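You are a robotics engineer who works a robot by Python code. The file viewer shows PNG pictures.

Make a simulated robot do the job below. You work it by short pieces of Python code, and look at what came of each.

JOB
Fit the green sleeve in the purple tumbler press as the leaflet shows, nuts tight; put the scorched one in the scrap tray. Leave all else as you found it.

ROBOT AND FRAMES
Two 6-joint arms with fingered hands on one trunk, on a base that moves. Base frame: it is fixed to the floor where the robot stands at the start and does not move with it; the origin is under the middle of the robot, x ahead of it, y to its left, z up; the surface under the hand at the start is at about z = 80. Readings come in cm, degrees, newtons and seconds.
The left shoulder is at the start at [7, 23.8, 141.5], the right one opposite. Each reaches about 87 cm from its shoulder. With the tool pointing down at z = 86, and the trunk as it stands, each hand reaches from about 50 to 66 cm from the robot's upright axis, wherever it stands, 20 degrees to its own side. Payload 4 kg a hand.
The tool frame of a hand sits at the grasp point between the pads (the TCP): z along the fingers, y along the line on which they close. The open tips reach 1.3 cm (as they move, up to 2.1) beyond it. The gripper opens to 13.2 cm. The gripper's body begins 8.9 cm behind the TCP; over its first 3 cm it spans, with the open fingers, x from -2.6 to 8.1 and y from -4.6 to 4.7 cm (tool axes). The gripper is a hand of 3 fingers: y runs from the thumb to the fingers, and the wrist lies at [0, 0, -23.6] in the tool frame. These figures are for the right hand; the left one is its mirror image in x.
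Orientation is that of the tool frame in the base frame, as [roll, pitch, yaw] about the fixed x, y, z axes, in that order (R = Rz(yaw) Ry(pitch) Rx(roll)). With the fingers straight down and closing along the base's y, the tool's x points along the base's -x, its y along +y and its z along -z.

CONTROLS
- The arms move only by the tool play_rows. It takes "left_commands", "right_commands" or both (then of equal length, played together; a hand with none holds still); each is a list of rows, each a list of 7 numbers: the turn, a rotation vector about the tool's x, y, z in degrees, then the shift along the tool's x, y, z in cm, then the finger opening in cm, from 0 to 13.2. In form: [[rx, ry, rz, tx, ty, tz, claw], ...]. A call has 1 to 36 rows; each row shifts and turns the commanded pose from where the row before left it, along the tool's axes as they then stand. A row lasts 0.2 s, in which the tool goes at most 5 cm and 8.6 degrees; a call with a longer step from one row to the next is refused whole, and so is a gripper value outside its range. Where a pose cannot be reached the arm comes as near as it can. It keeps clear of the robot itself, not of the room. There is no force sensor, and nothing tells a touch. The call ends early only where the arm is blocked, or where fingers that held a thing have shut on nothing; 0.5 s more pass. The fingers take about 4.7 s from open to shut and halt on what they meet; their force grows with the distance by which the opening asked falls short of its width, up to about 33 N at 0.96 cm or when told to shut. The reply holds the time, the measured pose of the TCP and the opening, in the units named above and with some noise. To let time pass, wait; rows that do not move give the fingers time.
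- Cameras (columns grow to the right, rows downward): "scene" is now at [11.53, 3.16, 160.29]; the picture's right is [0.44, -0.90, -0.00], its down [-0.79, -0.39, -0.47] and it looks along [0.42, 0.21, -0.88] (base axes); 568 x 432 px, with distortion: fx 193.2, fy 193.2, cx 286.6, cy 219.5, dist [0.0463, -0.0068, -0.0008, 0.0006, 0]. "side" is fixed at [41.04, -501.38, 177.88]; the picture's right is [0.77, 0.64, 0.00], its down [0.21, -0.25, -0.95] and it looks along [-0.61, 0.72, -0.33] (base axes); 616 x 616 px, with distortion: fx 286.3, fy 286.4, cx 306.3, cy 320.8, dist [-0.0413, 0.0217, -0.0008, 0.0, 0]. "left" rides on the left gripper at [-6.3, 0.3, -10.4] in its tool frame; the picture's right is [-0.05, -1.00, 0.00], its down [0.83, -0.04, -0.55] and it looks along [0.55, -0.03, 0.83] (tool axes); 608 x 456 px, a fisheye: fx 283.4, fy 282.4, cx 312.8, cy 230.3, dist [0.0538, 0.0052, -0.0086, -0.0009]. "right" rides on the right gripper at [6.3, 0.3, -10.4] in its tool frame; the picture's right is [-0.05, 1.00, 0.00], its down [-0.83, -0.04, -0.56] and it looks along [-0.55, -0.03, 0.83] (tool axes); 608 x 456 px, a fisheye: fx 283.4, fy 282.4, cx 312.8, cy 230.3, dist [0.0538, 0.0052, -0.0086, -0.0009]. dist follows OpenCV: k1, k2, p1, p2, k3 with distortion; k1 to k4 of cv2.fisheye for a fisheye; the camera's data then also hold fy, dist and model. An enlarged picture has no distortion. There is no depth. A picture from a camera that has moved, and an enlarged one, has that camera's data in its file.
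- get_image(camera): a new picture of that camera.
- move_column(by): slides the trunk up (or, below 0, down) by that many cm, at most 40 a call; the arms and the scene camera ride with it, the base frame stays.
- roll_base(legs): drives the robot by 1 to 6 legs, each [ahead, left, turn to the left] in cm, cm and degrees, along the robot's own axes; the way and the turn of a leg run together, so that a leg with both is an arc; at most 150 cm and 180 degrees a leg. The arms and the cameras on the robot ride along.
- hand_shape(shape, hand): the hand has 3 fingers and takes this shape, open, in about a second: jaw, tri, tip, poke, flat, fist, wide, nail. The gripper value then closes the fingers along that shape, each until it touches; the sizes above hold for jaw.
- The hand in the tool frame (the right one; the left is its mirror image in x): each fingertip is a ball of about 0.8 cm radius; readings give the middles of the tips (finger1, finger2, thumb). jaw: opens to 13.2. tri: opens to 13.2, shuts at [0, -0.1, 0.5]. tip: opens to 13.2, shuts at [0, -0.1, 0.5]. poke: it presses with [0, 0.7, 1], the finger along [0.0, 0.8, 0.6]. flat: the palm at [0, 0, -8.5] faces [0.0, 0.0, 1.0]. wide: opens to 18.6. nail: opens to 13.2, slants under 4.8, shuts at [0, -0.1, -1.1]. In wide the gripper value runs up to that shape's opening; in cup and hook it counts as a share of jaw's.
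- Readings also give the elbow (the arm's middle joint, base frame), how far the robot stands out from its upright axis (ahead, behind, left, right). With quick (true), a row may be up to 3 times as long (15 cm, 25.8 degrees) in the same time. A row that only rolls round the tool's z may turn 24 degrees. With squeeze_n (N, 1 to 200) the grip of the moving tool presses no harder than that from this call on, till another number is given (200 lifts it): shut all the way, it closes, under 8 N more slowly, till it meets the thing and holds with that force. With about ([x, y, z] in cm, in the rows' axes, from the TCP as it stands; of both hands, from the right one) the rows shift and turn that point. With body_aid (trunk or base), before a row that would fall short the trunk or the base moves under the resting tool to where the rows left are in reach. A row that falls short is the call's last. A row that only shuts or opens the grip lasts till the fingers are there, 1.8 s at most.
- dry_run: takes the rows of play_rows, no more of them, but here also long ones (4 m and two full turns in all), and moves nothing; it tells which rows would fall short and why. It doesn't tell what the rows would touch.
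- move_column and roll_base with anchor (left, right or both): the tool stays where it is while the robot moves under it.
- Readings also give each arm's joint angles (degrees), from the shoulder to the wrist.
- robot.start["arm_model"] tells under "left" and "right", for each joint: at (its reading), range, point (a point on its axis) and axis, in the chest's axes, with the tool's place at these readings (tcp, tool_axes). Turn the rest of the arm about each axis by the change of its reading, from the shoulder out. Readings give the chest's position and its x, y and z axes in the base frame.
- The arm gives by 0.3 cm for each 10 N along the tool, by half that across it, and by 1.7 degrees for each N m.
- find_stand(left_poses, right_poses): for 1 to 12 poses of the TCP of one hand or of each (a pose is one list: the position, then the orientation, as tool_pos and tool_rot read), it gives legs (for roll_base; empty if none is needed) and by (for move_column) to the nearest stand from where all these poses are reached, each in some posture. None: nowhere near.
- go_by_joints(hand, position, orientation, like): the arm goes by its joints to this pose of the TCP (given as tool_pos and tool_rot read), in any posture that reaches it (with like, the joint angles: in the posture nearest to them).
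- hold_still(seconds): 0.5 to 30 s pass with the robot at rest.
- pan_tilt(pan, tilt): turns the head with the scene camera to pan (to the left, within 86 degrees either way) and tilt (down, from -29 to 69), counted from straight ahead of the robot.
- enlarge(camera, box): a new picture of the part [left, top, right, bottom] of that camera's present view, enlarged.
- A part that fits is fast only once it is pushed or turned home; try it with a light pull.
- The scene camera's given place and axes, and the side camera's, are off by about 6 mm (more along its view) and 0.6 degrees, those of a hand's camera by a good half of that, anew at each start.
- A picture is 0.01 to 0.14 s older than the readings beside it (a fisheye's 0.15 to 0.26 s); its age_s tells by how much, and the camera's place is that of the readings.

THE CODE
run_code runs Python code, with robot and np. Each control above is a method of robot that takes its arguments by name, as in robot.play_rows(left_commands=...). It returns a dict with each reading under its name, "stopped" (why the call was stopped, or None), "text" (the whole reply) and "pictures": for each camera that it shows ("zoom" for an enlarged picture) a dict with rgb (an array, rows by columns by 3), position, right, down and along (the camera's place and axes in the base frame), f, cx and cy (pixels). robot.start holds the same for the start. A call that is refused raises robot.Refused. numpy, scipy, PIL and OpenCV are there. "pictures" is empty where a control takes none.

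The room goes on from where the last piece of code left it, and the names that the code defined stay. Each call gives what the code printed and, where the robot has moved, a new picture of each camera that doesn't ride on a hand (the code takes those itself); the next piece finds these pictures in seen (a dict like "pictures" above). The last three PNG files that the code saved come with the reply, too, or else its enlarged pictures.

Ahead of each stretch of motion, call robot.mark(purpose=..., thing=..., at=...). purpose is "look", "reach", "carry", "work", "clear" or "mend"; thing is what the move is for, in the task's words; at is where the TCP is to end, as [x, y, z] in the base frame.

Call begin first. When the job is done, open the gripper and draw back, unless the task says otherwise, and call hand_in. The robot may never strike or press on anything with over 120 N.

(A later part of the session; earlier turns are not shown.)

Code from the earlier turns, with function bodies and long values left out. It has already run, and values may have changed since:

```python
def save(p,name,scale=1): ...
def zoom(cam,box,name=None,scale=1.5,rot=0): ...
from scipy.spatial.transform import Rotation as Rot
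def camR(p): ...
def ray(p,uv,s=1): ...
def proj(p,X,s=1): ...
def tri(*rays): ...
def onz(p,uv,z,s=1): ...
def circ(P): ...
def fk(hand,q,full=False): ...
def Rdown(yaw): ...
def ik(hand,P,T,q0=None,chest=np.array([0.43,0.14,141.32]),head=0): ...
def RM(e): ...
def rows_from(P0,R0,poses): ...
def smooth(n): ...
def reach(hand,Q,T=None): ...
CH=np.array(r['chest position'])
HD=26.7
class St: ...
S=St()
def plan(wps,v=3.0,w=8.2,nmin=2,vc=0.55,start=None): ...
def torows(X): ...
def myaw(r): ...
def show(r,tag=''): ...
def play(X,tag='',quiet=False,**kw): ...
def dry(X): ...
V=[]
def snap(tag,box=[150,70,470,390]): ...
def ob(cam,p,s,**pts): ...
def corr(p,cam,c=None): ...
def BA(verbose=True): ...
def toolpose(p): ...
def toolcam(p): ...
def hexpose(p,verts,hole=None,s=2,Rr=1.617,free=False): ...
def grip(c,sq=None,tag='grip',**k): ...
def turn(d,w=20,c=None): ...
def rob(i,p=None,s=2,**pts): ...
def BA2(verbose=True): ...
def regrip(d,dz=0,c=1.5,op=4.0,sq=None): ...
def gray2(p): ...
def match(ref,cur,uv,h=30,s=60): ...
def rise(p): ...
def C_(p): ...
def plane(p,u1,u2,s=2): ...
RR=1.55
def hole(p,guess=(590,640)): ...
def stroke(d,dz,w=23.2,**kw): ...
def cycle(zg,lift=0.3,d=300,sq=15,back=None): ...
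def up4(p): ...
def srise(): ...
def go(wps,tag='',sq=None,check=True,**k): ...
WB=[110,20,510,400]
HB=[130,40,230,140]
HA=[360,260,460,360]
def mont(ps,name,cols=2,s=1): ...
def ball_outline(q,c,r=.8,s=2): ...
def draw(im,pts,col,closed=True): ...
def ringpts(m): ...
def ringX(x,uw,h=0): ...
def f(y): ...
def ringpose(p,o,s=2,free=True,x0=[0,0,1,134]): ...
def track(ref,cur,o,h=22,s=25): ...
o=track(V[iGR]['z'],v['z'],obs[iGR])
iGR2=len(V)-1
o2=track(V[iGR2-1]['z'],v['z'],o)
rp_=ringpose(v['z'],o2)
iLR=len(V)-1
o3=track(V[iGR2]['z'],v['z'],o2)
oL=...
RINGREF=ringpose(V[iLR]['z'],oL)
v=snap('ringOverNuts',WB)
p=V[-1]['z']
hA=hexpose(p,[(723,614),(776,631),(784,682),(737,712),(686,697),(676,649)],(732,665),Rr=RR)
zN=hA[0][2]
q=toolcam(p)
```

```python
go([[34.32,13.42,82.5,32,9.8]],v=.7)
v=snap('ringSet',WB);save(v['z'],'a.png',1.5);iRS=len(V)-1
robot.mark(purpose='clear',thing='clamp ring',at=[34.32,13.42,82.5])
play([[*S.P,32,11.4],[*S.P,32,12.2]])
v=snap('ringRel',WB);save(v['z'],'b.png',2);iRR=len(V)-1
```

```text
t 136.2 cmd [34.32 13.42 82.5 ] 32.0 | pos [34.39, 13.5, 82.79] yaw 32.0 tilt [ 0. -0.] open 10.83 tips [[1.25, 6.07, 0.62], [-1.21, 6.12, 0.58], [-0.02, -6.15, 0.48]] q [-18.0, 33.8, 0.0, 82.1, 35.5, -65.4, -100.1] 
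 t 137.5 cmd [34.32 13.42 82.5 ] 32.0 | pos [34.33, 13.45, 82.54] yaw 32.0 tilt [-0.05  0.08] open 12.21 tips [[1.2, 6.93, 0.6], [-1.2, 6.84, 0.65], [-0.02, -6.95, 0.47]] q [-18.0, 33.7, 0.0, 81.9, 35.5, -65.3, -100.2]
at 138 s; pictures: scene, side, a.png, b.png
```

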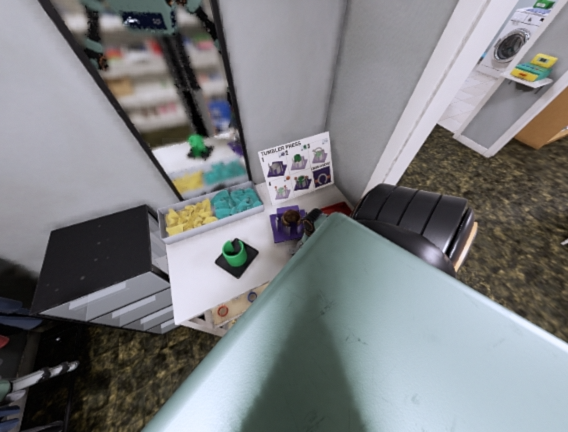

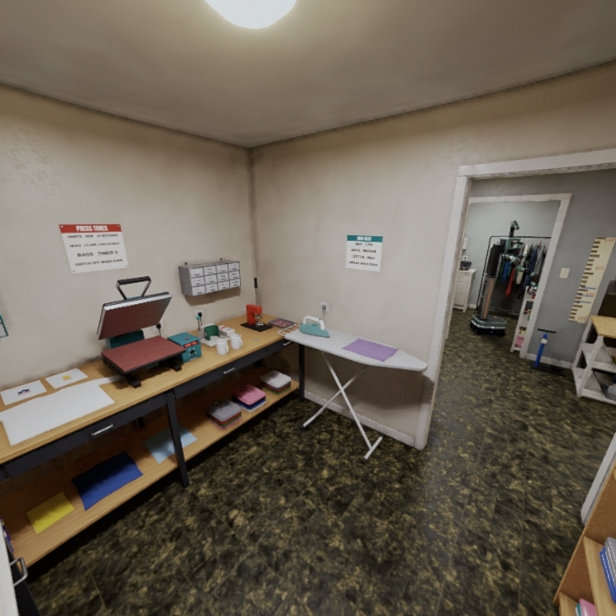

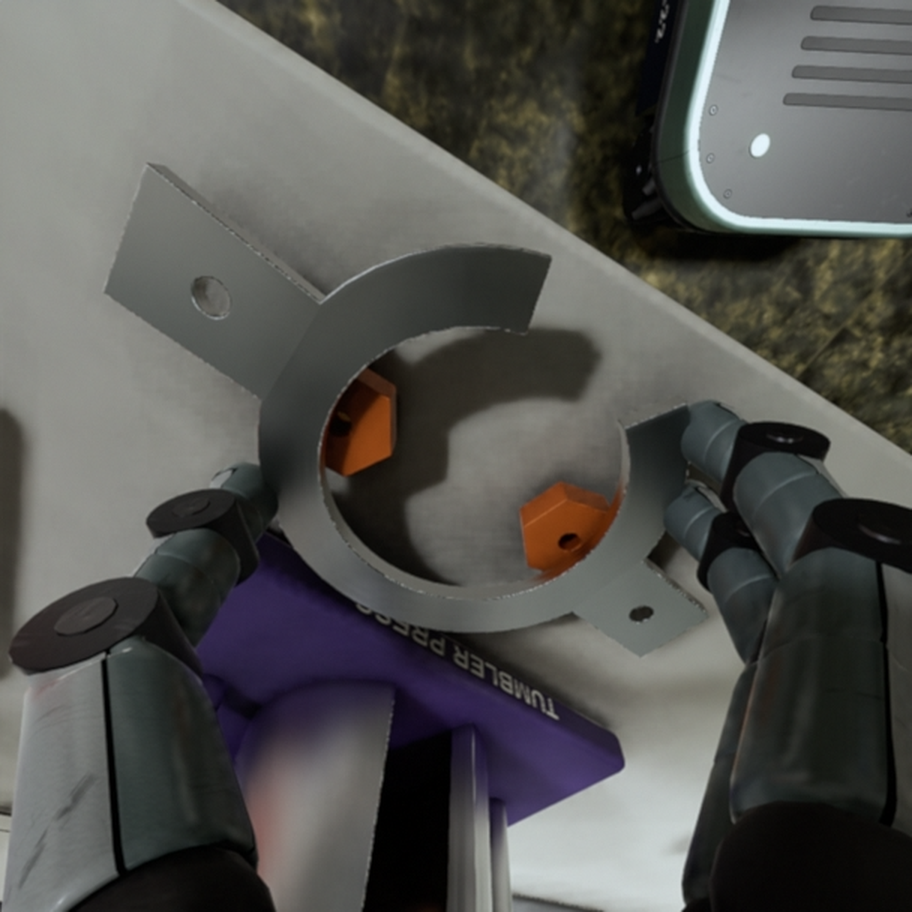

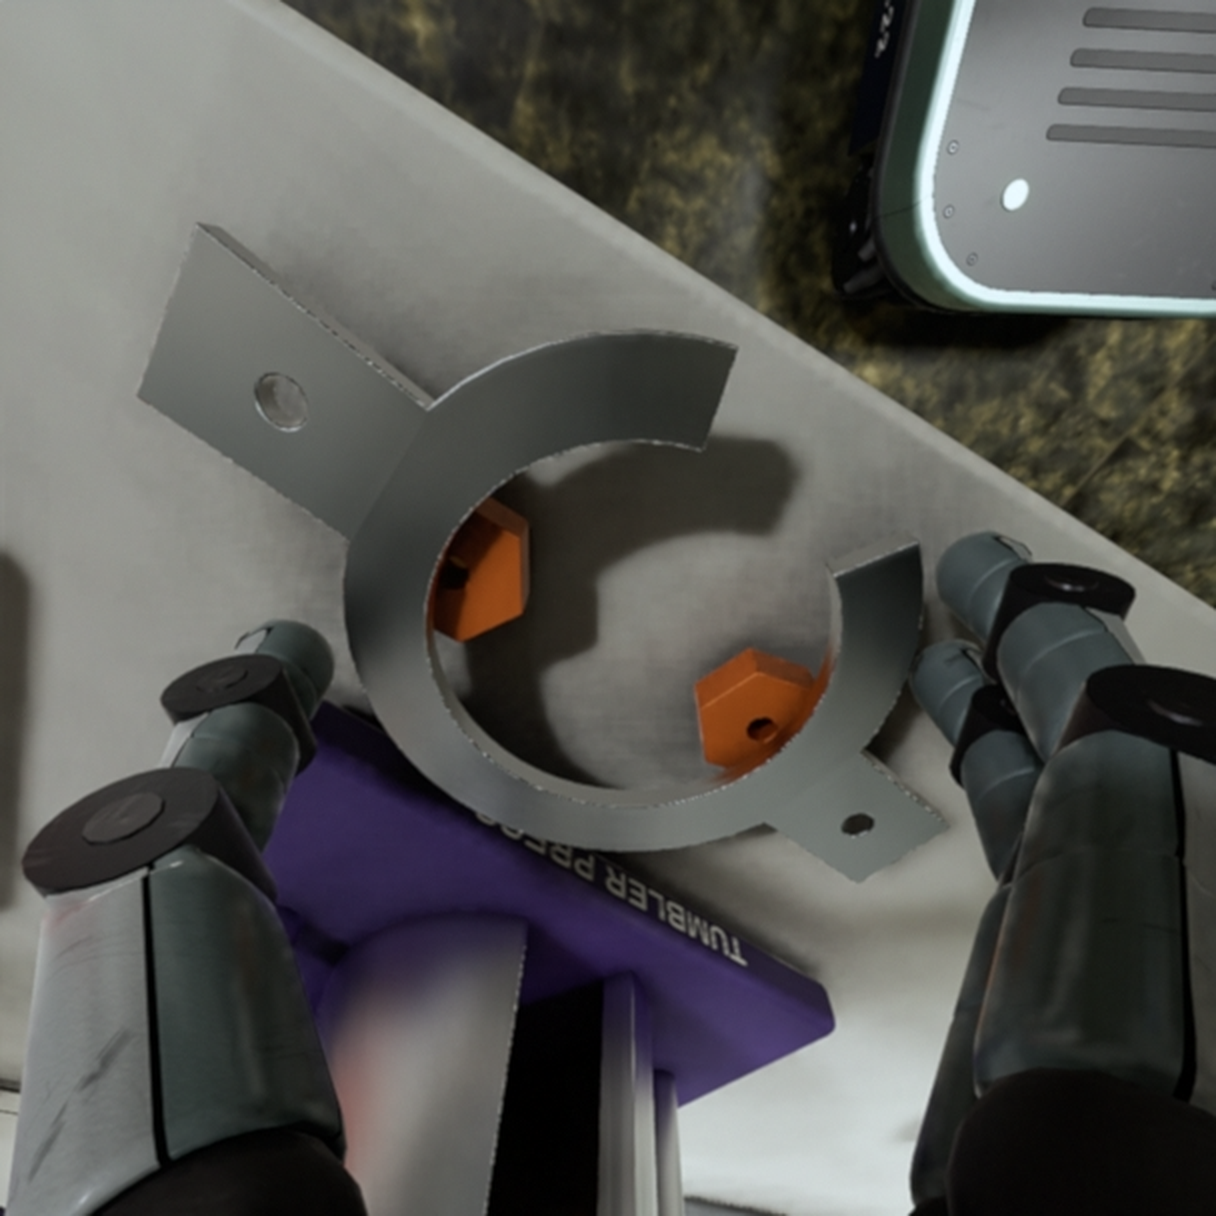

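```python
robot.mark(purpose='reach',thing='scorched sleeve',at=[48.1,16.07,91.9])
go([[34.32,13.42,85,32,12.2],[35.5,13.7,94,30,11.8],[41,15,97,27,11.2],[48.1,16.07,95.8,25,10.8],[48.1,16.07,94.3,25,10.8]],v=2.5)
SBX=[170,50,450,330]
v=snap('aboveOld',SBX);save(v['z'],'a.png',2);iAO=len(V)-1
v['slot']=zoom('right',[300,70,440,210],'b.png',2)
S10=zoom('scene',[265,188,315,238],'c.png',2)
```

```text
t 140.5 cmd [48.1  16.07 94.3 ] 25.0 | pos [48.09, 16.06, 94.3] yaw 24.9 tilt [-0.45  0.01] open 10.78 tips [[1.21, 6.15, 0.49], [-1.11, 6.22, 0.56], [-0.01, -6.22, 0.37]] q [4.2, 38.5, 0.0, 78.5, 38.6, -85.4, -95.4]
at 140 s; pictures: scene, side, a.png, b.png, c.png
```

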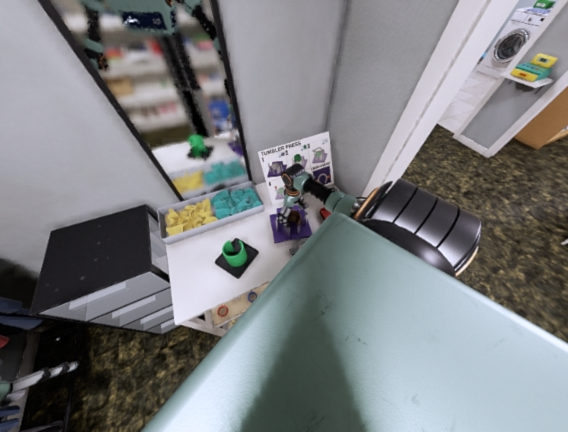

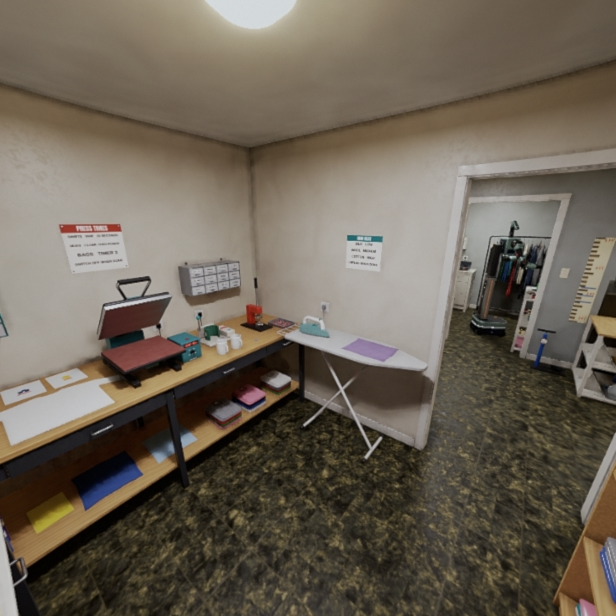

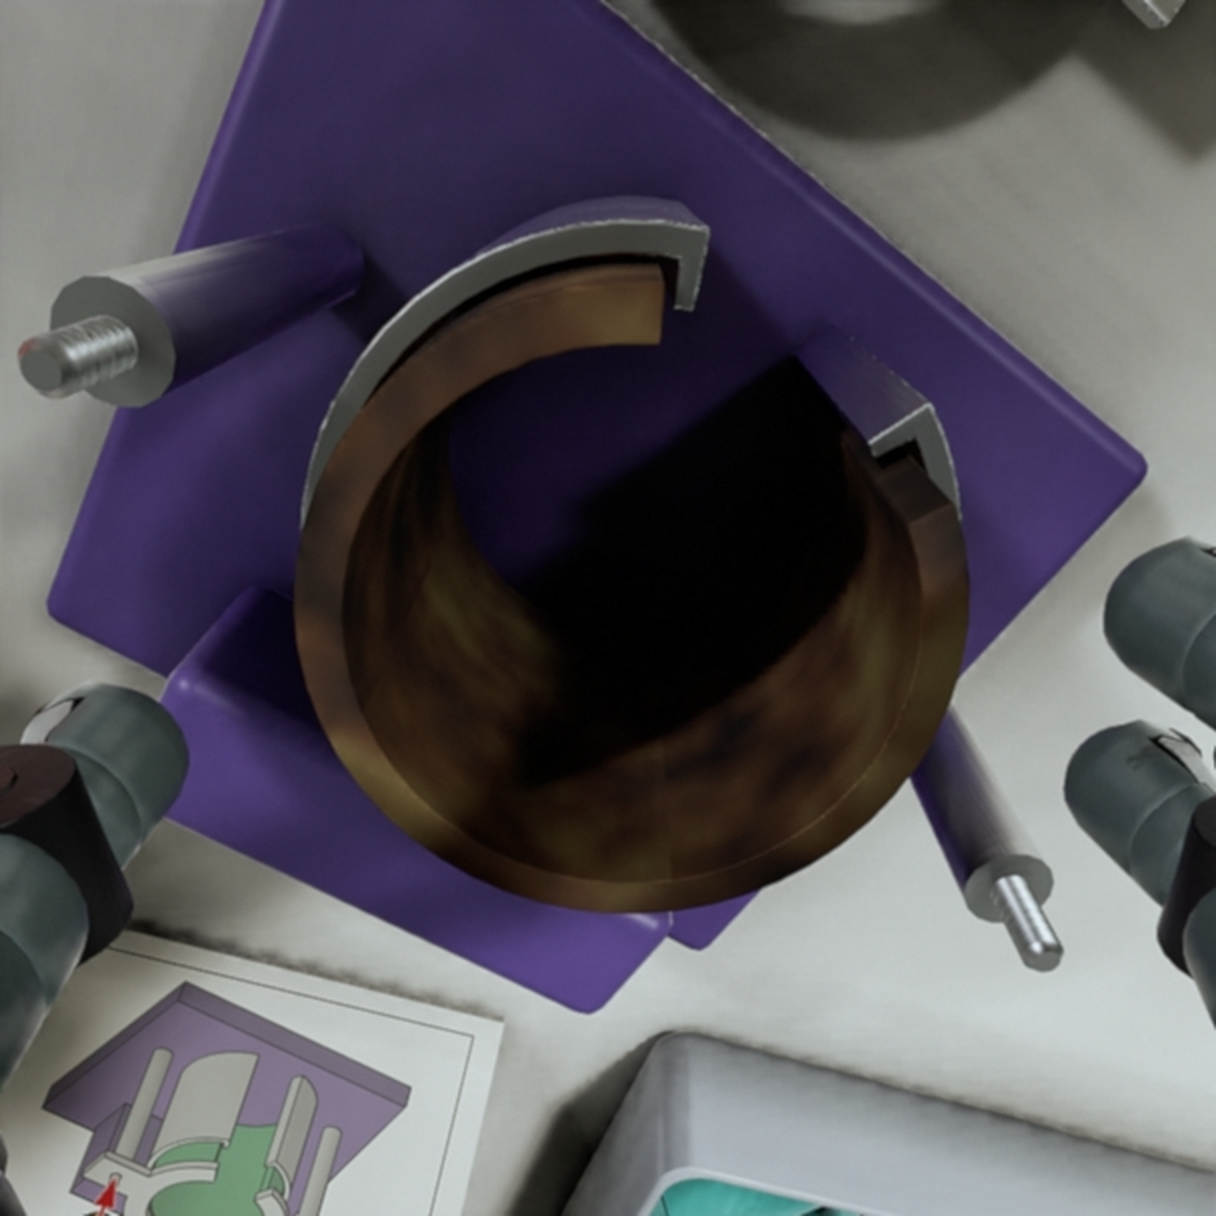

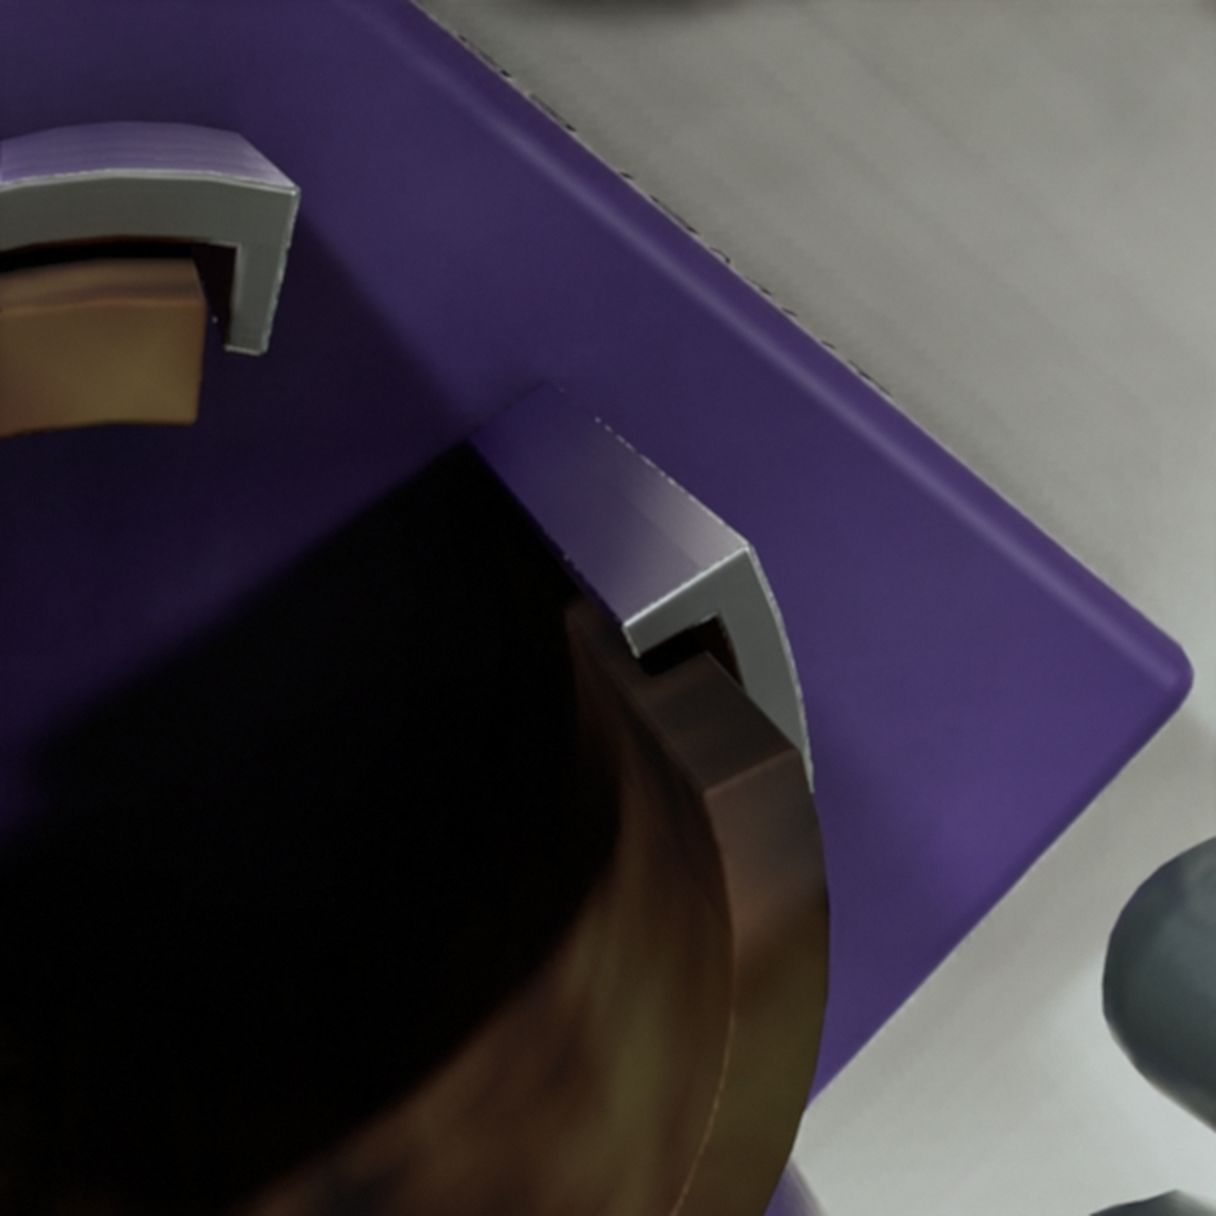

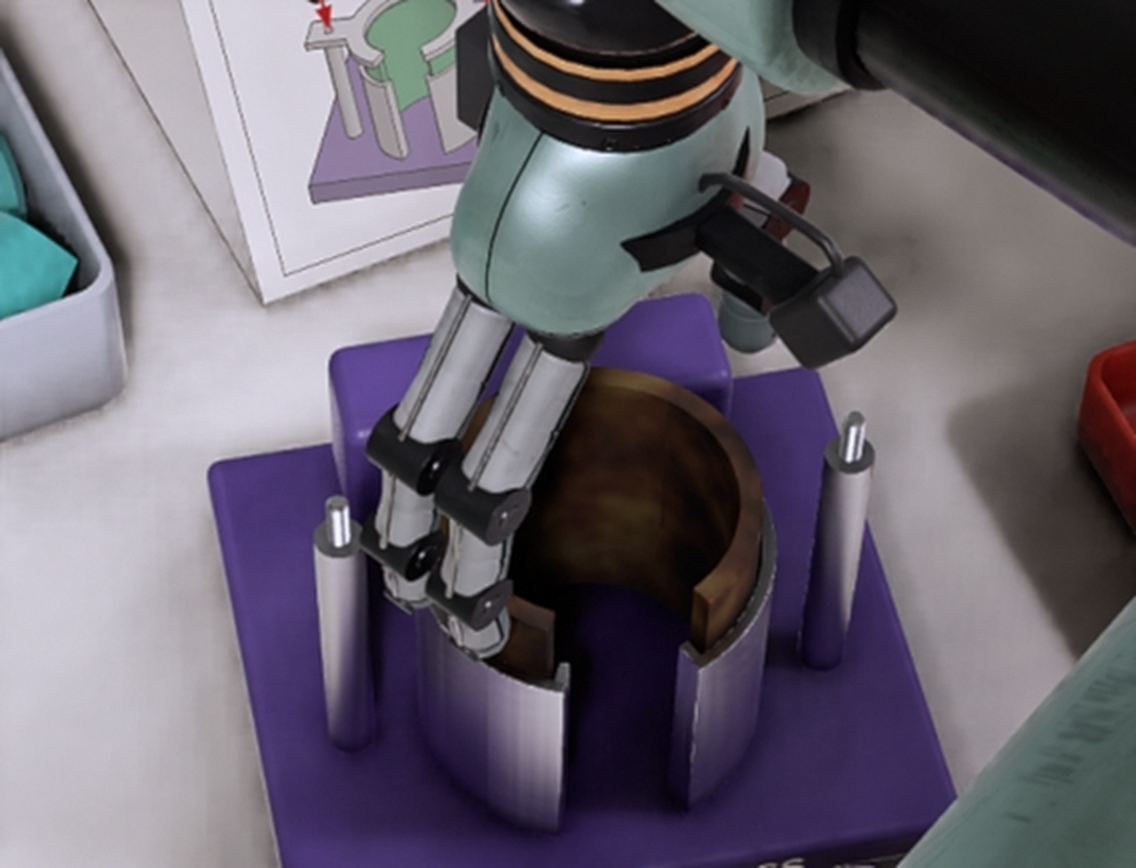

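```python
p=V[iAO]['z'];q=toolcam(p)
pn=V[iRS-1]['z']
print('shell corners',tri(ray(C_(p),(709,227),2),ray(C_(pn),(486,1128),2)),tri(ray(C_(p),(932,405),2),ray(C_(pn),(625,1176),2)))
for z in (0.1,0.2,0.3):
    a,b=onz(q,(1043,956),z,2),onz(q,(42,370),z,2);print('studs',z,(a+b)/2,np.linalg.norm(a-b),np.degrees(np.arctan2(*(a-b)[1::-1])))
for z in (1.9,2.0,2.1):
    a,b=onz(q,(1009,888),z,2),onz(q,(113,343),z,2);print('shoulders',z,(a+b)/2,np.linalg.norm(a-b),np.degrees(np.arctan2(*(a-b)[1::-1])))
so=[(664,282),(953,505),(969,610),(930,745),(790,876),(620,913),(470,874),(335,750),(295,600),(340,440)]
def ang(P,c): return round(float(np.degrees(np.arctan2(P[1]-c[1],P[0]-c[0]))),1)
for z in (2.0,2.2,2.4):
    c=circ([onz(q,u,z,2) for u in so]);print('sleeve',z,c,[ang(onz(q,u,z,2),c[0]) for u in [(664,282),(659,345),(953,505),(910,524)]])
for z in (3.6,3.8,4.0,4.2):
    c=circ([onz(q,u,z,2) for u in [(709,227),(932,405),(600,220),(460,266),(330,410),(959,510)]]);print('shell',z,c,[(ang(onz(q,u,z,2),c[0]),round(np.linalg.norm(onz(q,u,z,2)[:2]-c[0]),2)) for u in [(709,227),(932,405),(679,256),(916,440),(675,308),(876,459)]])
```

```text
shell corners (array([43.12, 15.19, 90.05]), [0.09, 0.09]) (array([43.87, 18.88, 90.08]), [0.12, 0.12])
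studs 0.1 [ 0.4  -0.01  0.1 ] 13.341825912526328 126.51619209166529
studs 0.2 [ 0.35 -0.01  0.2 ] 13.47380726982106 126.51619209166529
studs 0.3 [ 0.29 -0.01  0.3 ] 13.60578862711579 126.51619209166529
shoulders 1.9 [0.24 0.01 1.9 ] 13.697287456145649 126.61430369713744
shoulders 2.0 [0.2  0.01 2.  ] 13.812304965313558 126.61430369713744
shoulders 2.1 [0.15 0.01 2.1 ] 13.92732247448147 126.61430369713744
sleeve 2.0 (array([ 0.24, -0.  ]), np.float64(4.358), np.float64(0.013)) [7.5, 7.5, 65.9, 65.7]
sleeve 2.2 (array([ 0.15, -0.01]), np.float64(4.43), np.float64(0.013)) [7.5, 7.5, 65.9, 65.7]
sleeve 2.4 (array([ 0.05, -0.01]), np.float64(4.503), np.float64(0.014)) [7.5, 7.5, 65.9, 65.7]
shell 3.6 (array([0.48, 0.01]), np.float64(4.63), np.float64(0.003)) [(14.3, np.float64(4.63)), (59.7, np.float64(4.64)), (10.6, np.float64(4.28)), (63.6, np.float64(4.29)), (11.2, np.float64(3.72)), (63.1, np.float64(3.74))]
shell 3.8 (array([0.4 , 0.01]), np.float64(4.698), np.float64(0.003)) [(14.3, np.float64(4.7)), (59.7, np.float64(4.7)), (10.6, np.float64(4.34)), (63.6, np.float64(4.35)), (11.2, np.float64(3.77)), (63.1, np.float64(3.8))]
shell 4.0 (array([0.32, 0.01]), np.float64(4.766), np.float64(0.003)) [(14.3, np.float64(4.77)), (59.7, np.float64(4.77)), (10.6, np.float64(4.4)), (63.6, np.float64(4.42)), (11.2, np.float64(3.83)), (63.1, np.float64(3.85))]
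shell 4.2 (array([0.24, 0.  ]), np.float64(4.834), np.float64(0.003)) [(14.3, np.float64(4.84)), (59.7, np.float64(4.84)), (10.6, np.float64(4.47)), (63.6, np.float64(4.48)), (11.2, np.float64(3.88)), (63.1, np.float64(3.91))]
at 140 s; pictures: none, as the robot has not moved
```

```python
S.last=robot.hold_still(seconds=.5);show(S.last)
v=snap('aboveOld2',SBX);save(v['z'],'a.png',2);iAO2=len(V)-1
def go(wps,tag='',sq=None,check=True,z=3,**k):
    X=plan(wps,**k);X=np.vstack([X]+[X[-1]]*z)
    if check and len(X)<=36:
        t=dry(X)
        if 'short' in t: print(t);raise RuntimeError('reach')
    return play(X,tag,**({} if sq is None else dict(squeeze_n=sq)))
print(track(V[iAO]['z'],v['z'],dict(a=(1043,956),sa=(1009,888),sb=(113,343),c1=(709,227),c2=(932,405),s1=(664,282),s2=(953,505))))
```

```text
t 141.0 cmd [48.1  16.07 94.3 ] 25.0 | pos [48.11, 16.06, 94.31] yaw 25.0 tilt [-0.36 -0.17] open 10.76 tips [[1.21, 6.15, 0.49], [-1.11, 6.22, 0.56], [-0.01, -6.22, 0.37]] q [4.1, 38.6, 0.0, 78.6, 38.6, -85.4, -95.3] 
{'a': (np.int64(1054), np.int64(974)), 'sa': (np.int64(1018), np.int64(902)), 'sb': (np.int64(100), np.int64(345)), 'c1': (np.int64(713), np.int64(226)), 'c2': (np.int64(942), np.int64(409)), 's1': (np.int64(668), np.int64(282)), 's2': (np.int64(963), np.int64(511))}
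at 141 s; pictures: scene, side, a.png
```

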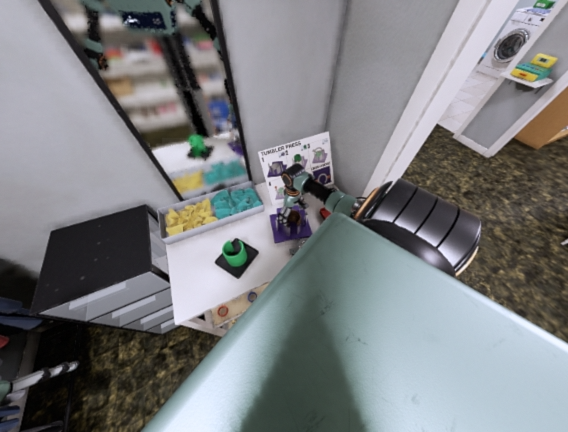

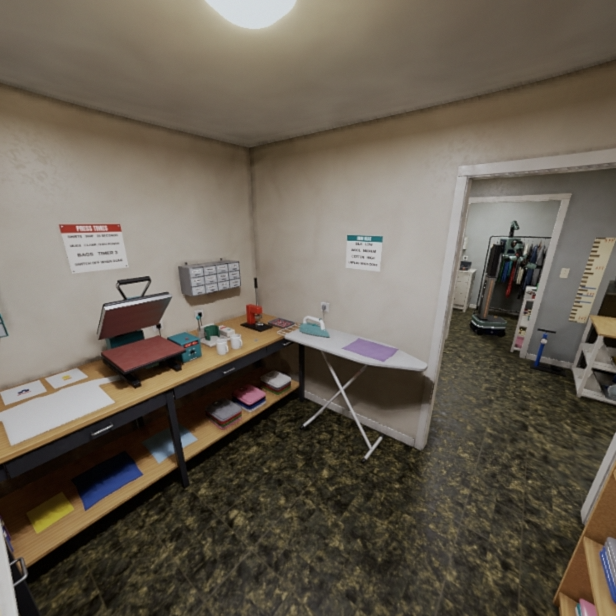

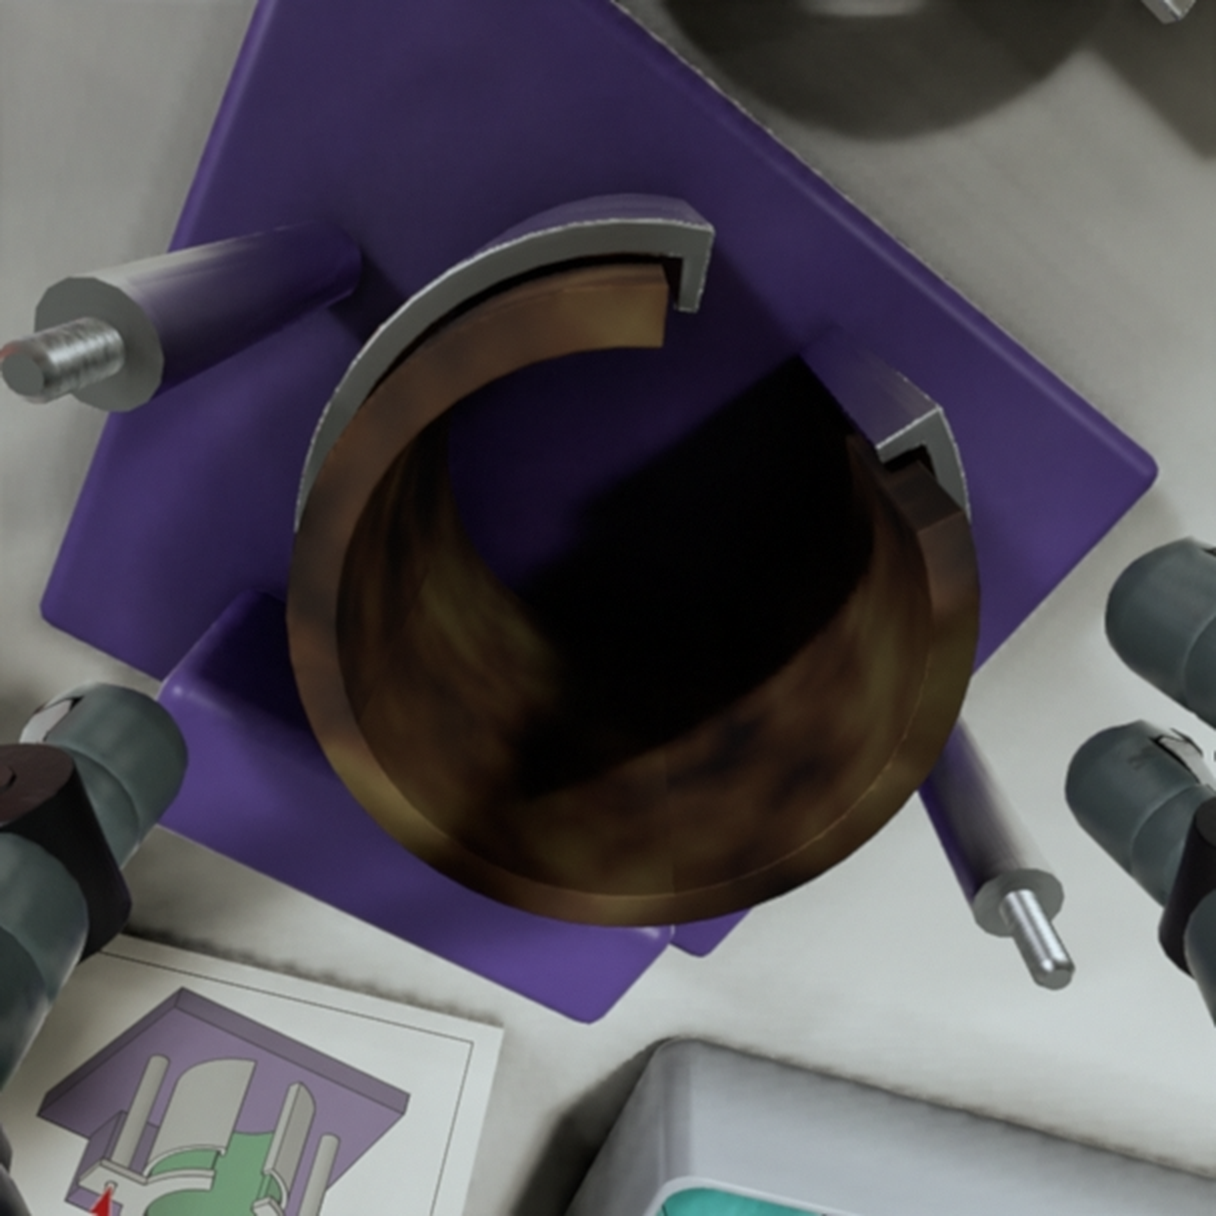

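```python
def ikpath(X,q0=None,every=1):
    q=list(S.last['right_joint angles']) if q0 is None else q0
    for i,x in enumerate(X):
        q,e,m=ik('right',x[:3],Rdown(x[3]),q,chest=CH,head=HD)
        if i%every==0 or i==len(X)-1:
            el=Rot.from_euler('z',HD,degrees=True).apply(fk('right',q,True)[2][3])+CH;print(x,q.round(0),e,m,'elbow',el.round(0))
st=[48.1,16.0,100,25,8]
ikpath(plan([[48.1,15.5,104.3,25,8],[47.5,3.5,104.3,25,8],[45,-8,97,25,8],[44.5,-10,92,25,8]],start=st,v=2.5),every=2)
robot.mark(purpose='reach',thing='scorched sleeve',at=[48.1,16.0,91.5])
X=plan([[48.1,16.0,91.5,25,10.3]],v=1.0)
play(np.vstack([X,[48.1,16.0,91.5,25,7.8]]),squeeze_n=16)
v=snap('gripOld',SBX);save(v['z'],'a.png',2);iGO=len(V)-1
```

```text
[ 48.1   15.97 101.31  25.     8.  ] [  3.  46.   0.  89.  46. -92. -89.] 0.0 23.0 elbow [ 19.   4. 126.]
[ 48.09  15.13 104.3   25.     8.  ] [  2.  52.   0.  92.  52. -93. -87.] 0.0 21.9 elbow [ 19.   2. 128.]
[ 47.91  10.53 104.3   25.     8.  ] [ -5.  61.   0.  90.  61. -85. -88.] 0.0 29.7 elbow [ 19.  -1. 132.]
[ 47.58   4.5  104.3   25.     8.  ] [-15.  72.   0.  85.  73. -73. -93.] 0.0 41.5 elbow [ 19.  -4. 138.]
[ 46.95  -0.2  103.43  25.     8.  ] [-25.  79.   0.  80.  84. -64. -99.] 0.0 41.1 elbow [ 19.  -5. 141.]
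[ 45.89  -4.66 100.58  25.     8.  ] [ -25.   75.    0.   72.   84.  -62. -108.] 0.0 41.2 elbow [ 18.  -5. 139.]
[45.   -7.99 97.02 25.    8.  ] [ -18.   67.    0.   62.   78.  -64. -118.] 0.0 48.2 elbow [ 17.  -4. 135.]
[44.57 -9.74 93.02 25.    8.  ] [  -8.   59.    0.   49.   71.  -64. -127.] 0.0 47.1 elbow [ 18.  -1. 131.]
[ 44.5 -10.   92.   25.    8. ] [  -5.   57.    0.   45.   69.  -64. -129.] 0.0 43.5 elbow [ 18.  -0. 130.]
 t 143.2 cmd [48.1 16.  91.5] 25.0 | pos [48.14, 16.14, 91.67] yaw 25.0 tilt [-0.36 -0.17] open 8.64 tips [[1.2, 5.04, 0.59], [-1.21, 5.09, 0.55], [0.04, -4.97, 0.46]] q [5.5, 35.7, 0.0, 72.9, 35.9, -81.8, -98.2]
at 143 s; pictures: scene, side, a.png
```

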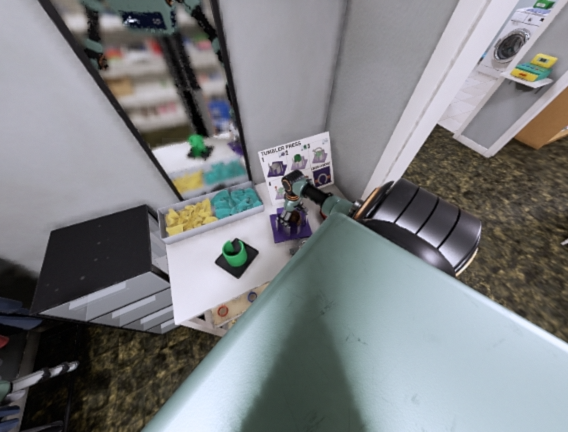

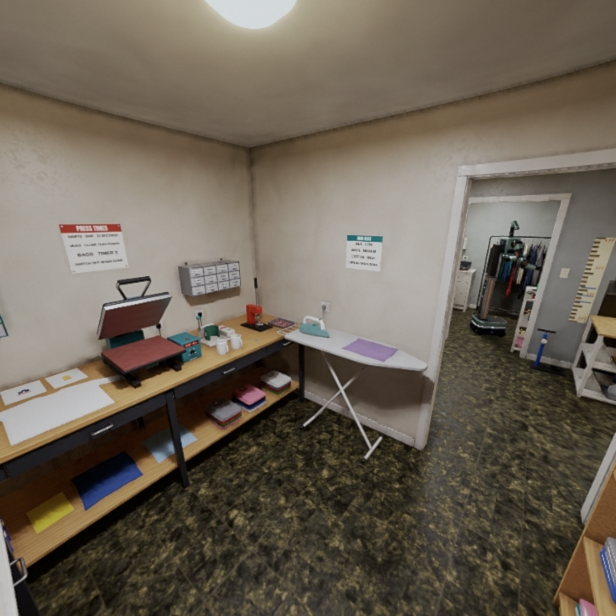

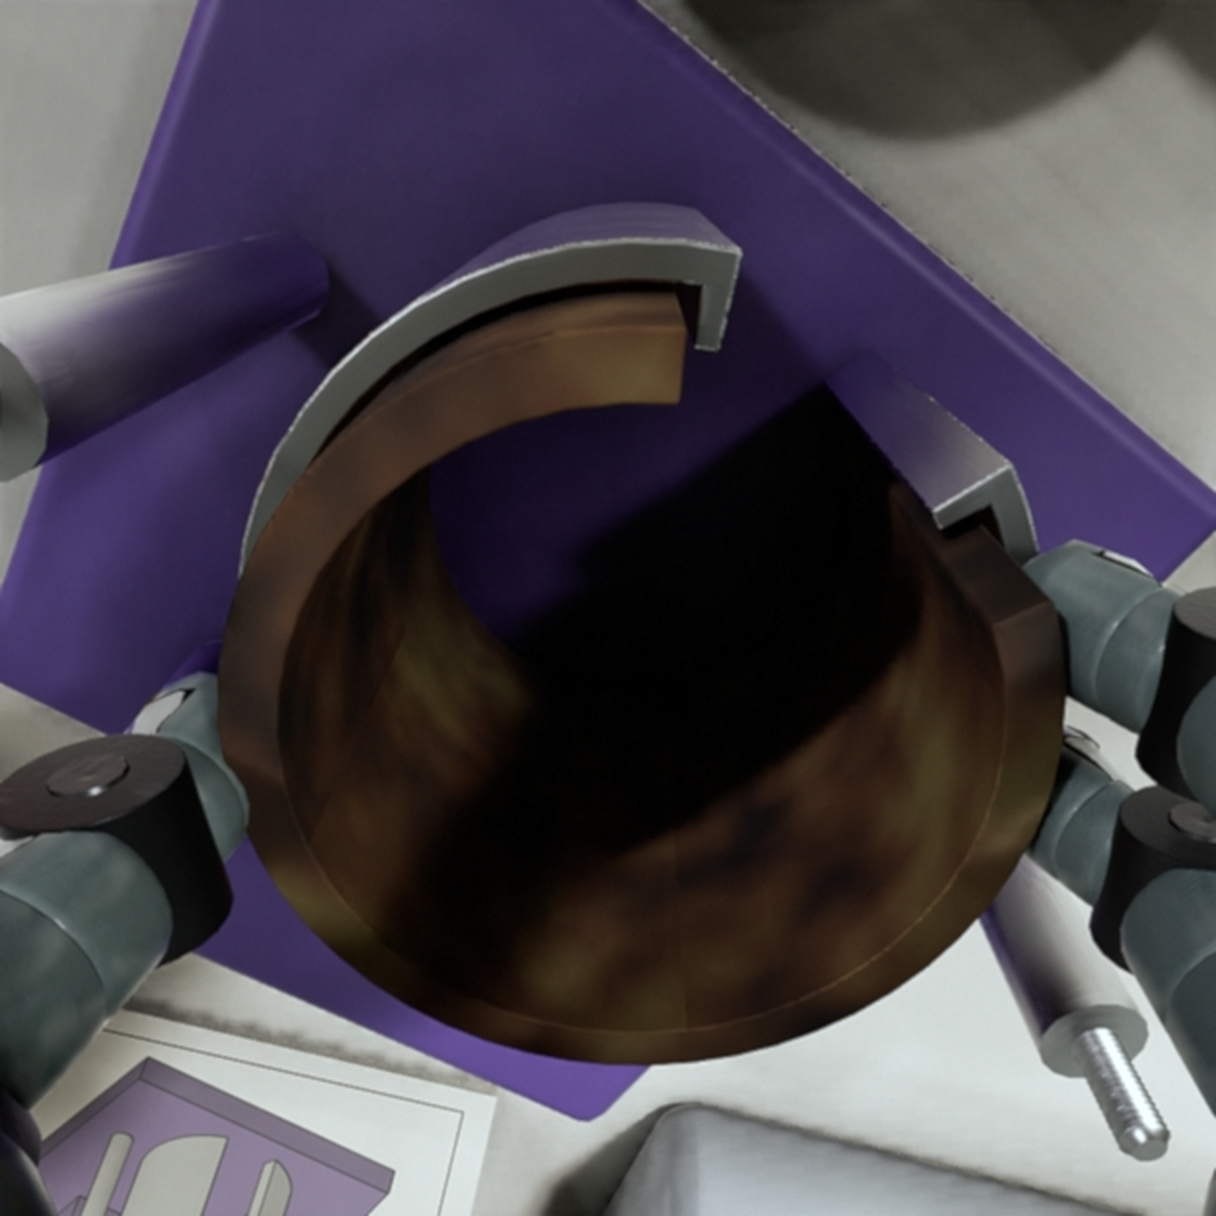

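```python
PB=[265,188,315,238]
def pressmoved(name='c.png'):
    p=zoom('scene',PB,name,2);A,B=gray2(S10),gray2(p)
    a=match(A,B,(215,468),30,40);b=match(A,B,(265,295),30,40);return a[0]-b[0],a[1],b[1]
robot.mark(purpose='carry',thing='scorched sleeve',at=[44.5,-10.3,90])
go([[48.1,16.0,93.3,25,7.8]],v=.5,z=0)
pm=pressmoved();print(pm);assert np.abs(pm[0]).max()<6
go([[48.1,16.0,100.3,25,7.8]],v=1.2)
v=snap('liftOld',SBX);save(v['z'],'a.png',2);iLO=len(V)-1
v['slot']=zoom('right',[280,60,420,200],'b.png',2)
print(pressmoved());v['scene']=zoom('scene',PB)
```

```text
t 144.3 cmd [48.1 16.  93.3] 25.0 | pos [48.2, 16.05, 93.36] yaw 25.0 tilt [-0.36 -0.17] open 8.55 tips [[1.12, 5.04, 0.57], [-1.21, 5.09, 0.55], [0.04, -4.97, 0.46]] q [4.6, 37.5, 0.0, 76.5, 37.6, -84.1, -96.5] 
(array([0, 0]), 1.0, 0.99)
 t 146.4 cmd [ 48.1  16.  100.3] 25.0 | pos [48.26, 15.97, 100.46] yaw 24.9 tilt [-0.36 -0.17] open 8.55 tips [[1.12, 5.04, 0.57], [-1.21, 5.09, 0.55], [0.04, -4.97, 0.46]] q [2.7, 45.3, 0.0, 87.9, 45.3, -91.5, -89.7] 
(array([0, 0]), 1.0, 0.99)
at 146 s; pictures: scene, side, a.png, b.png, c.png
```

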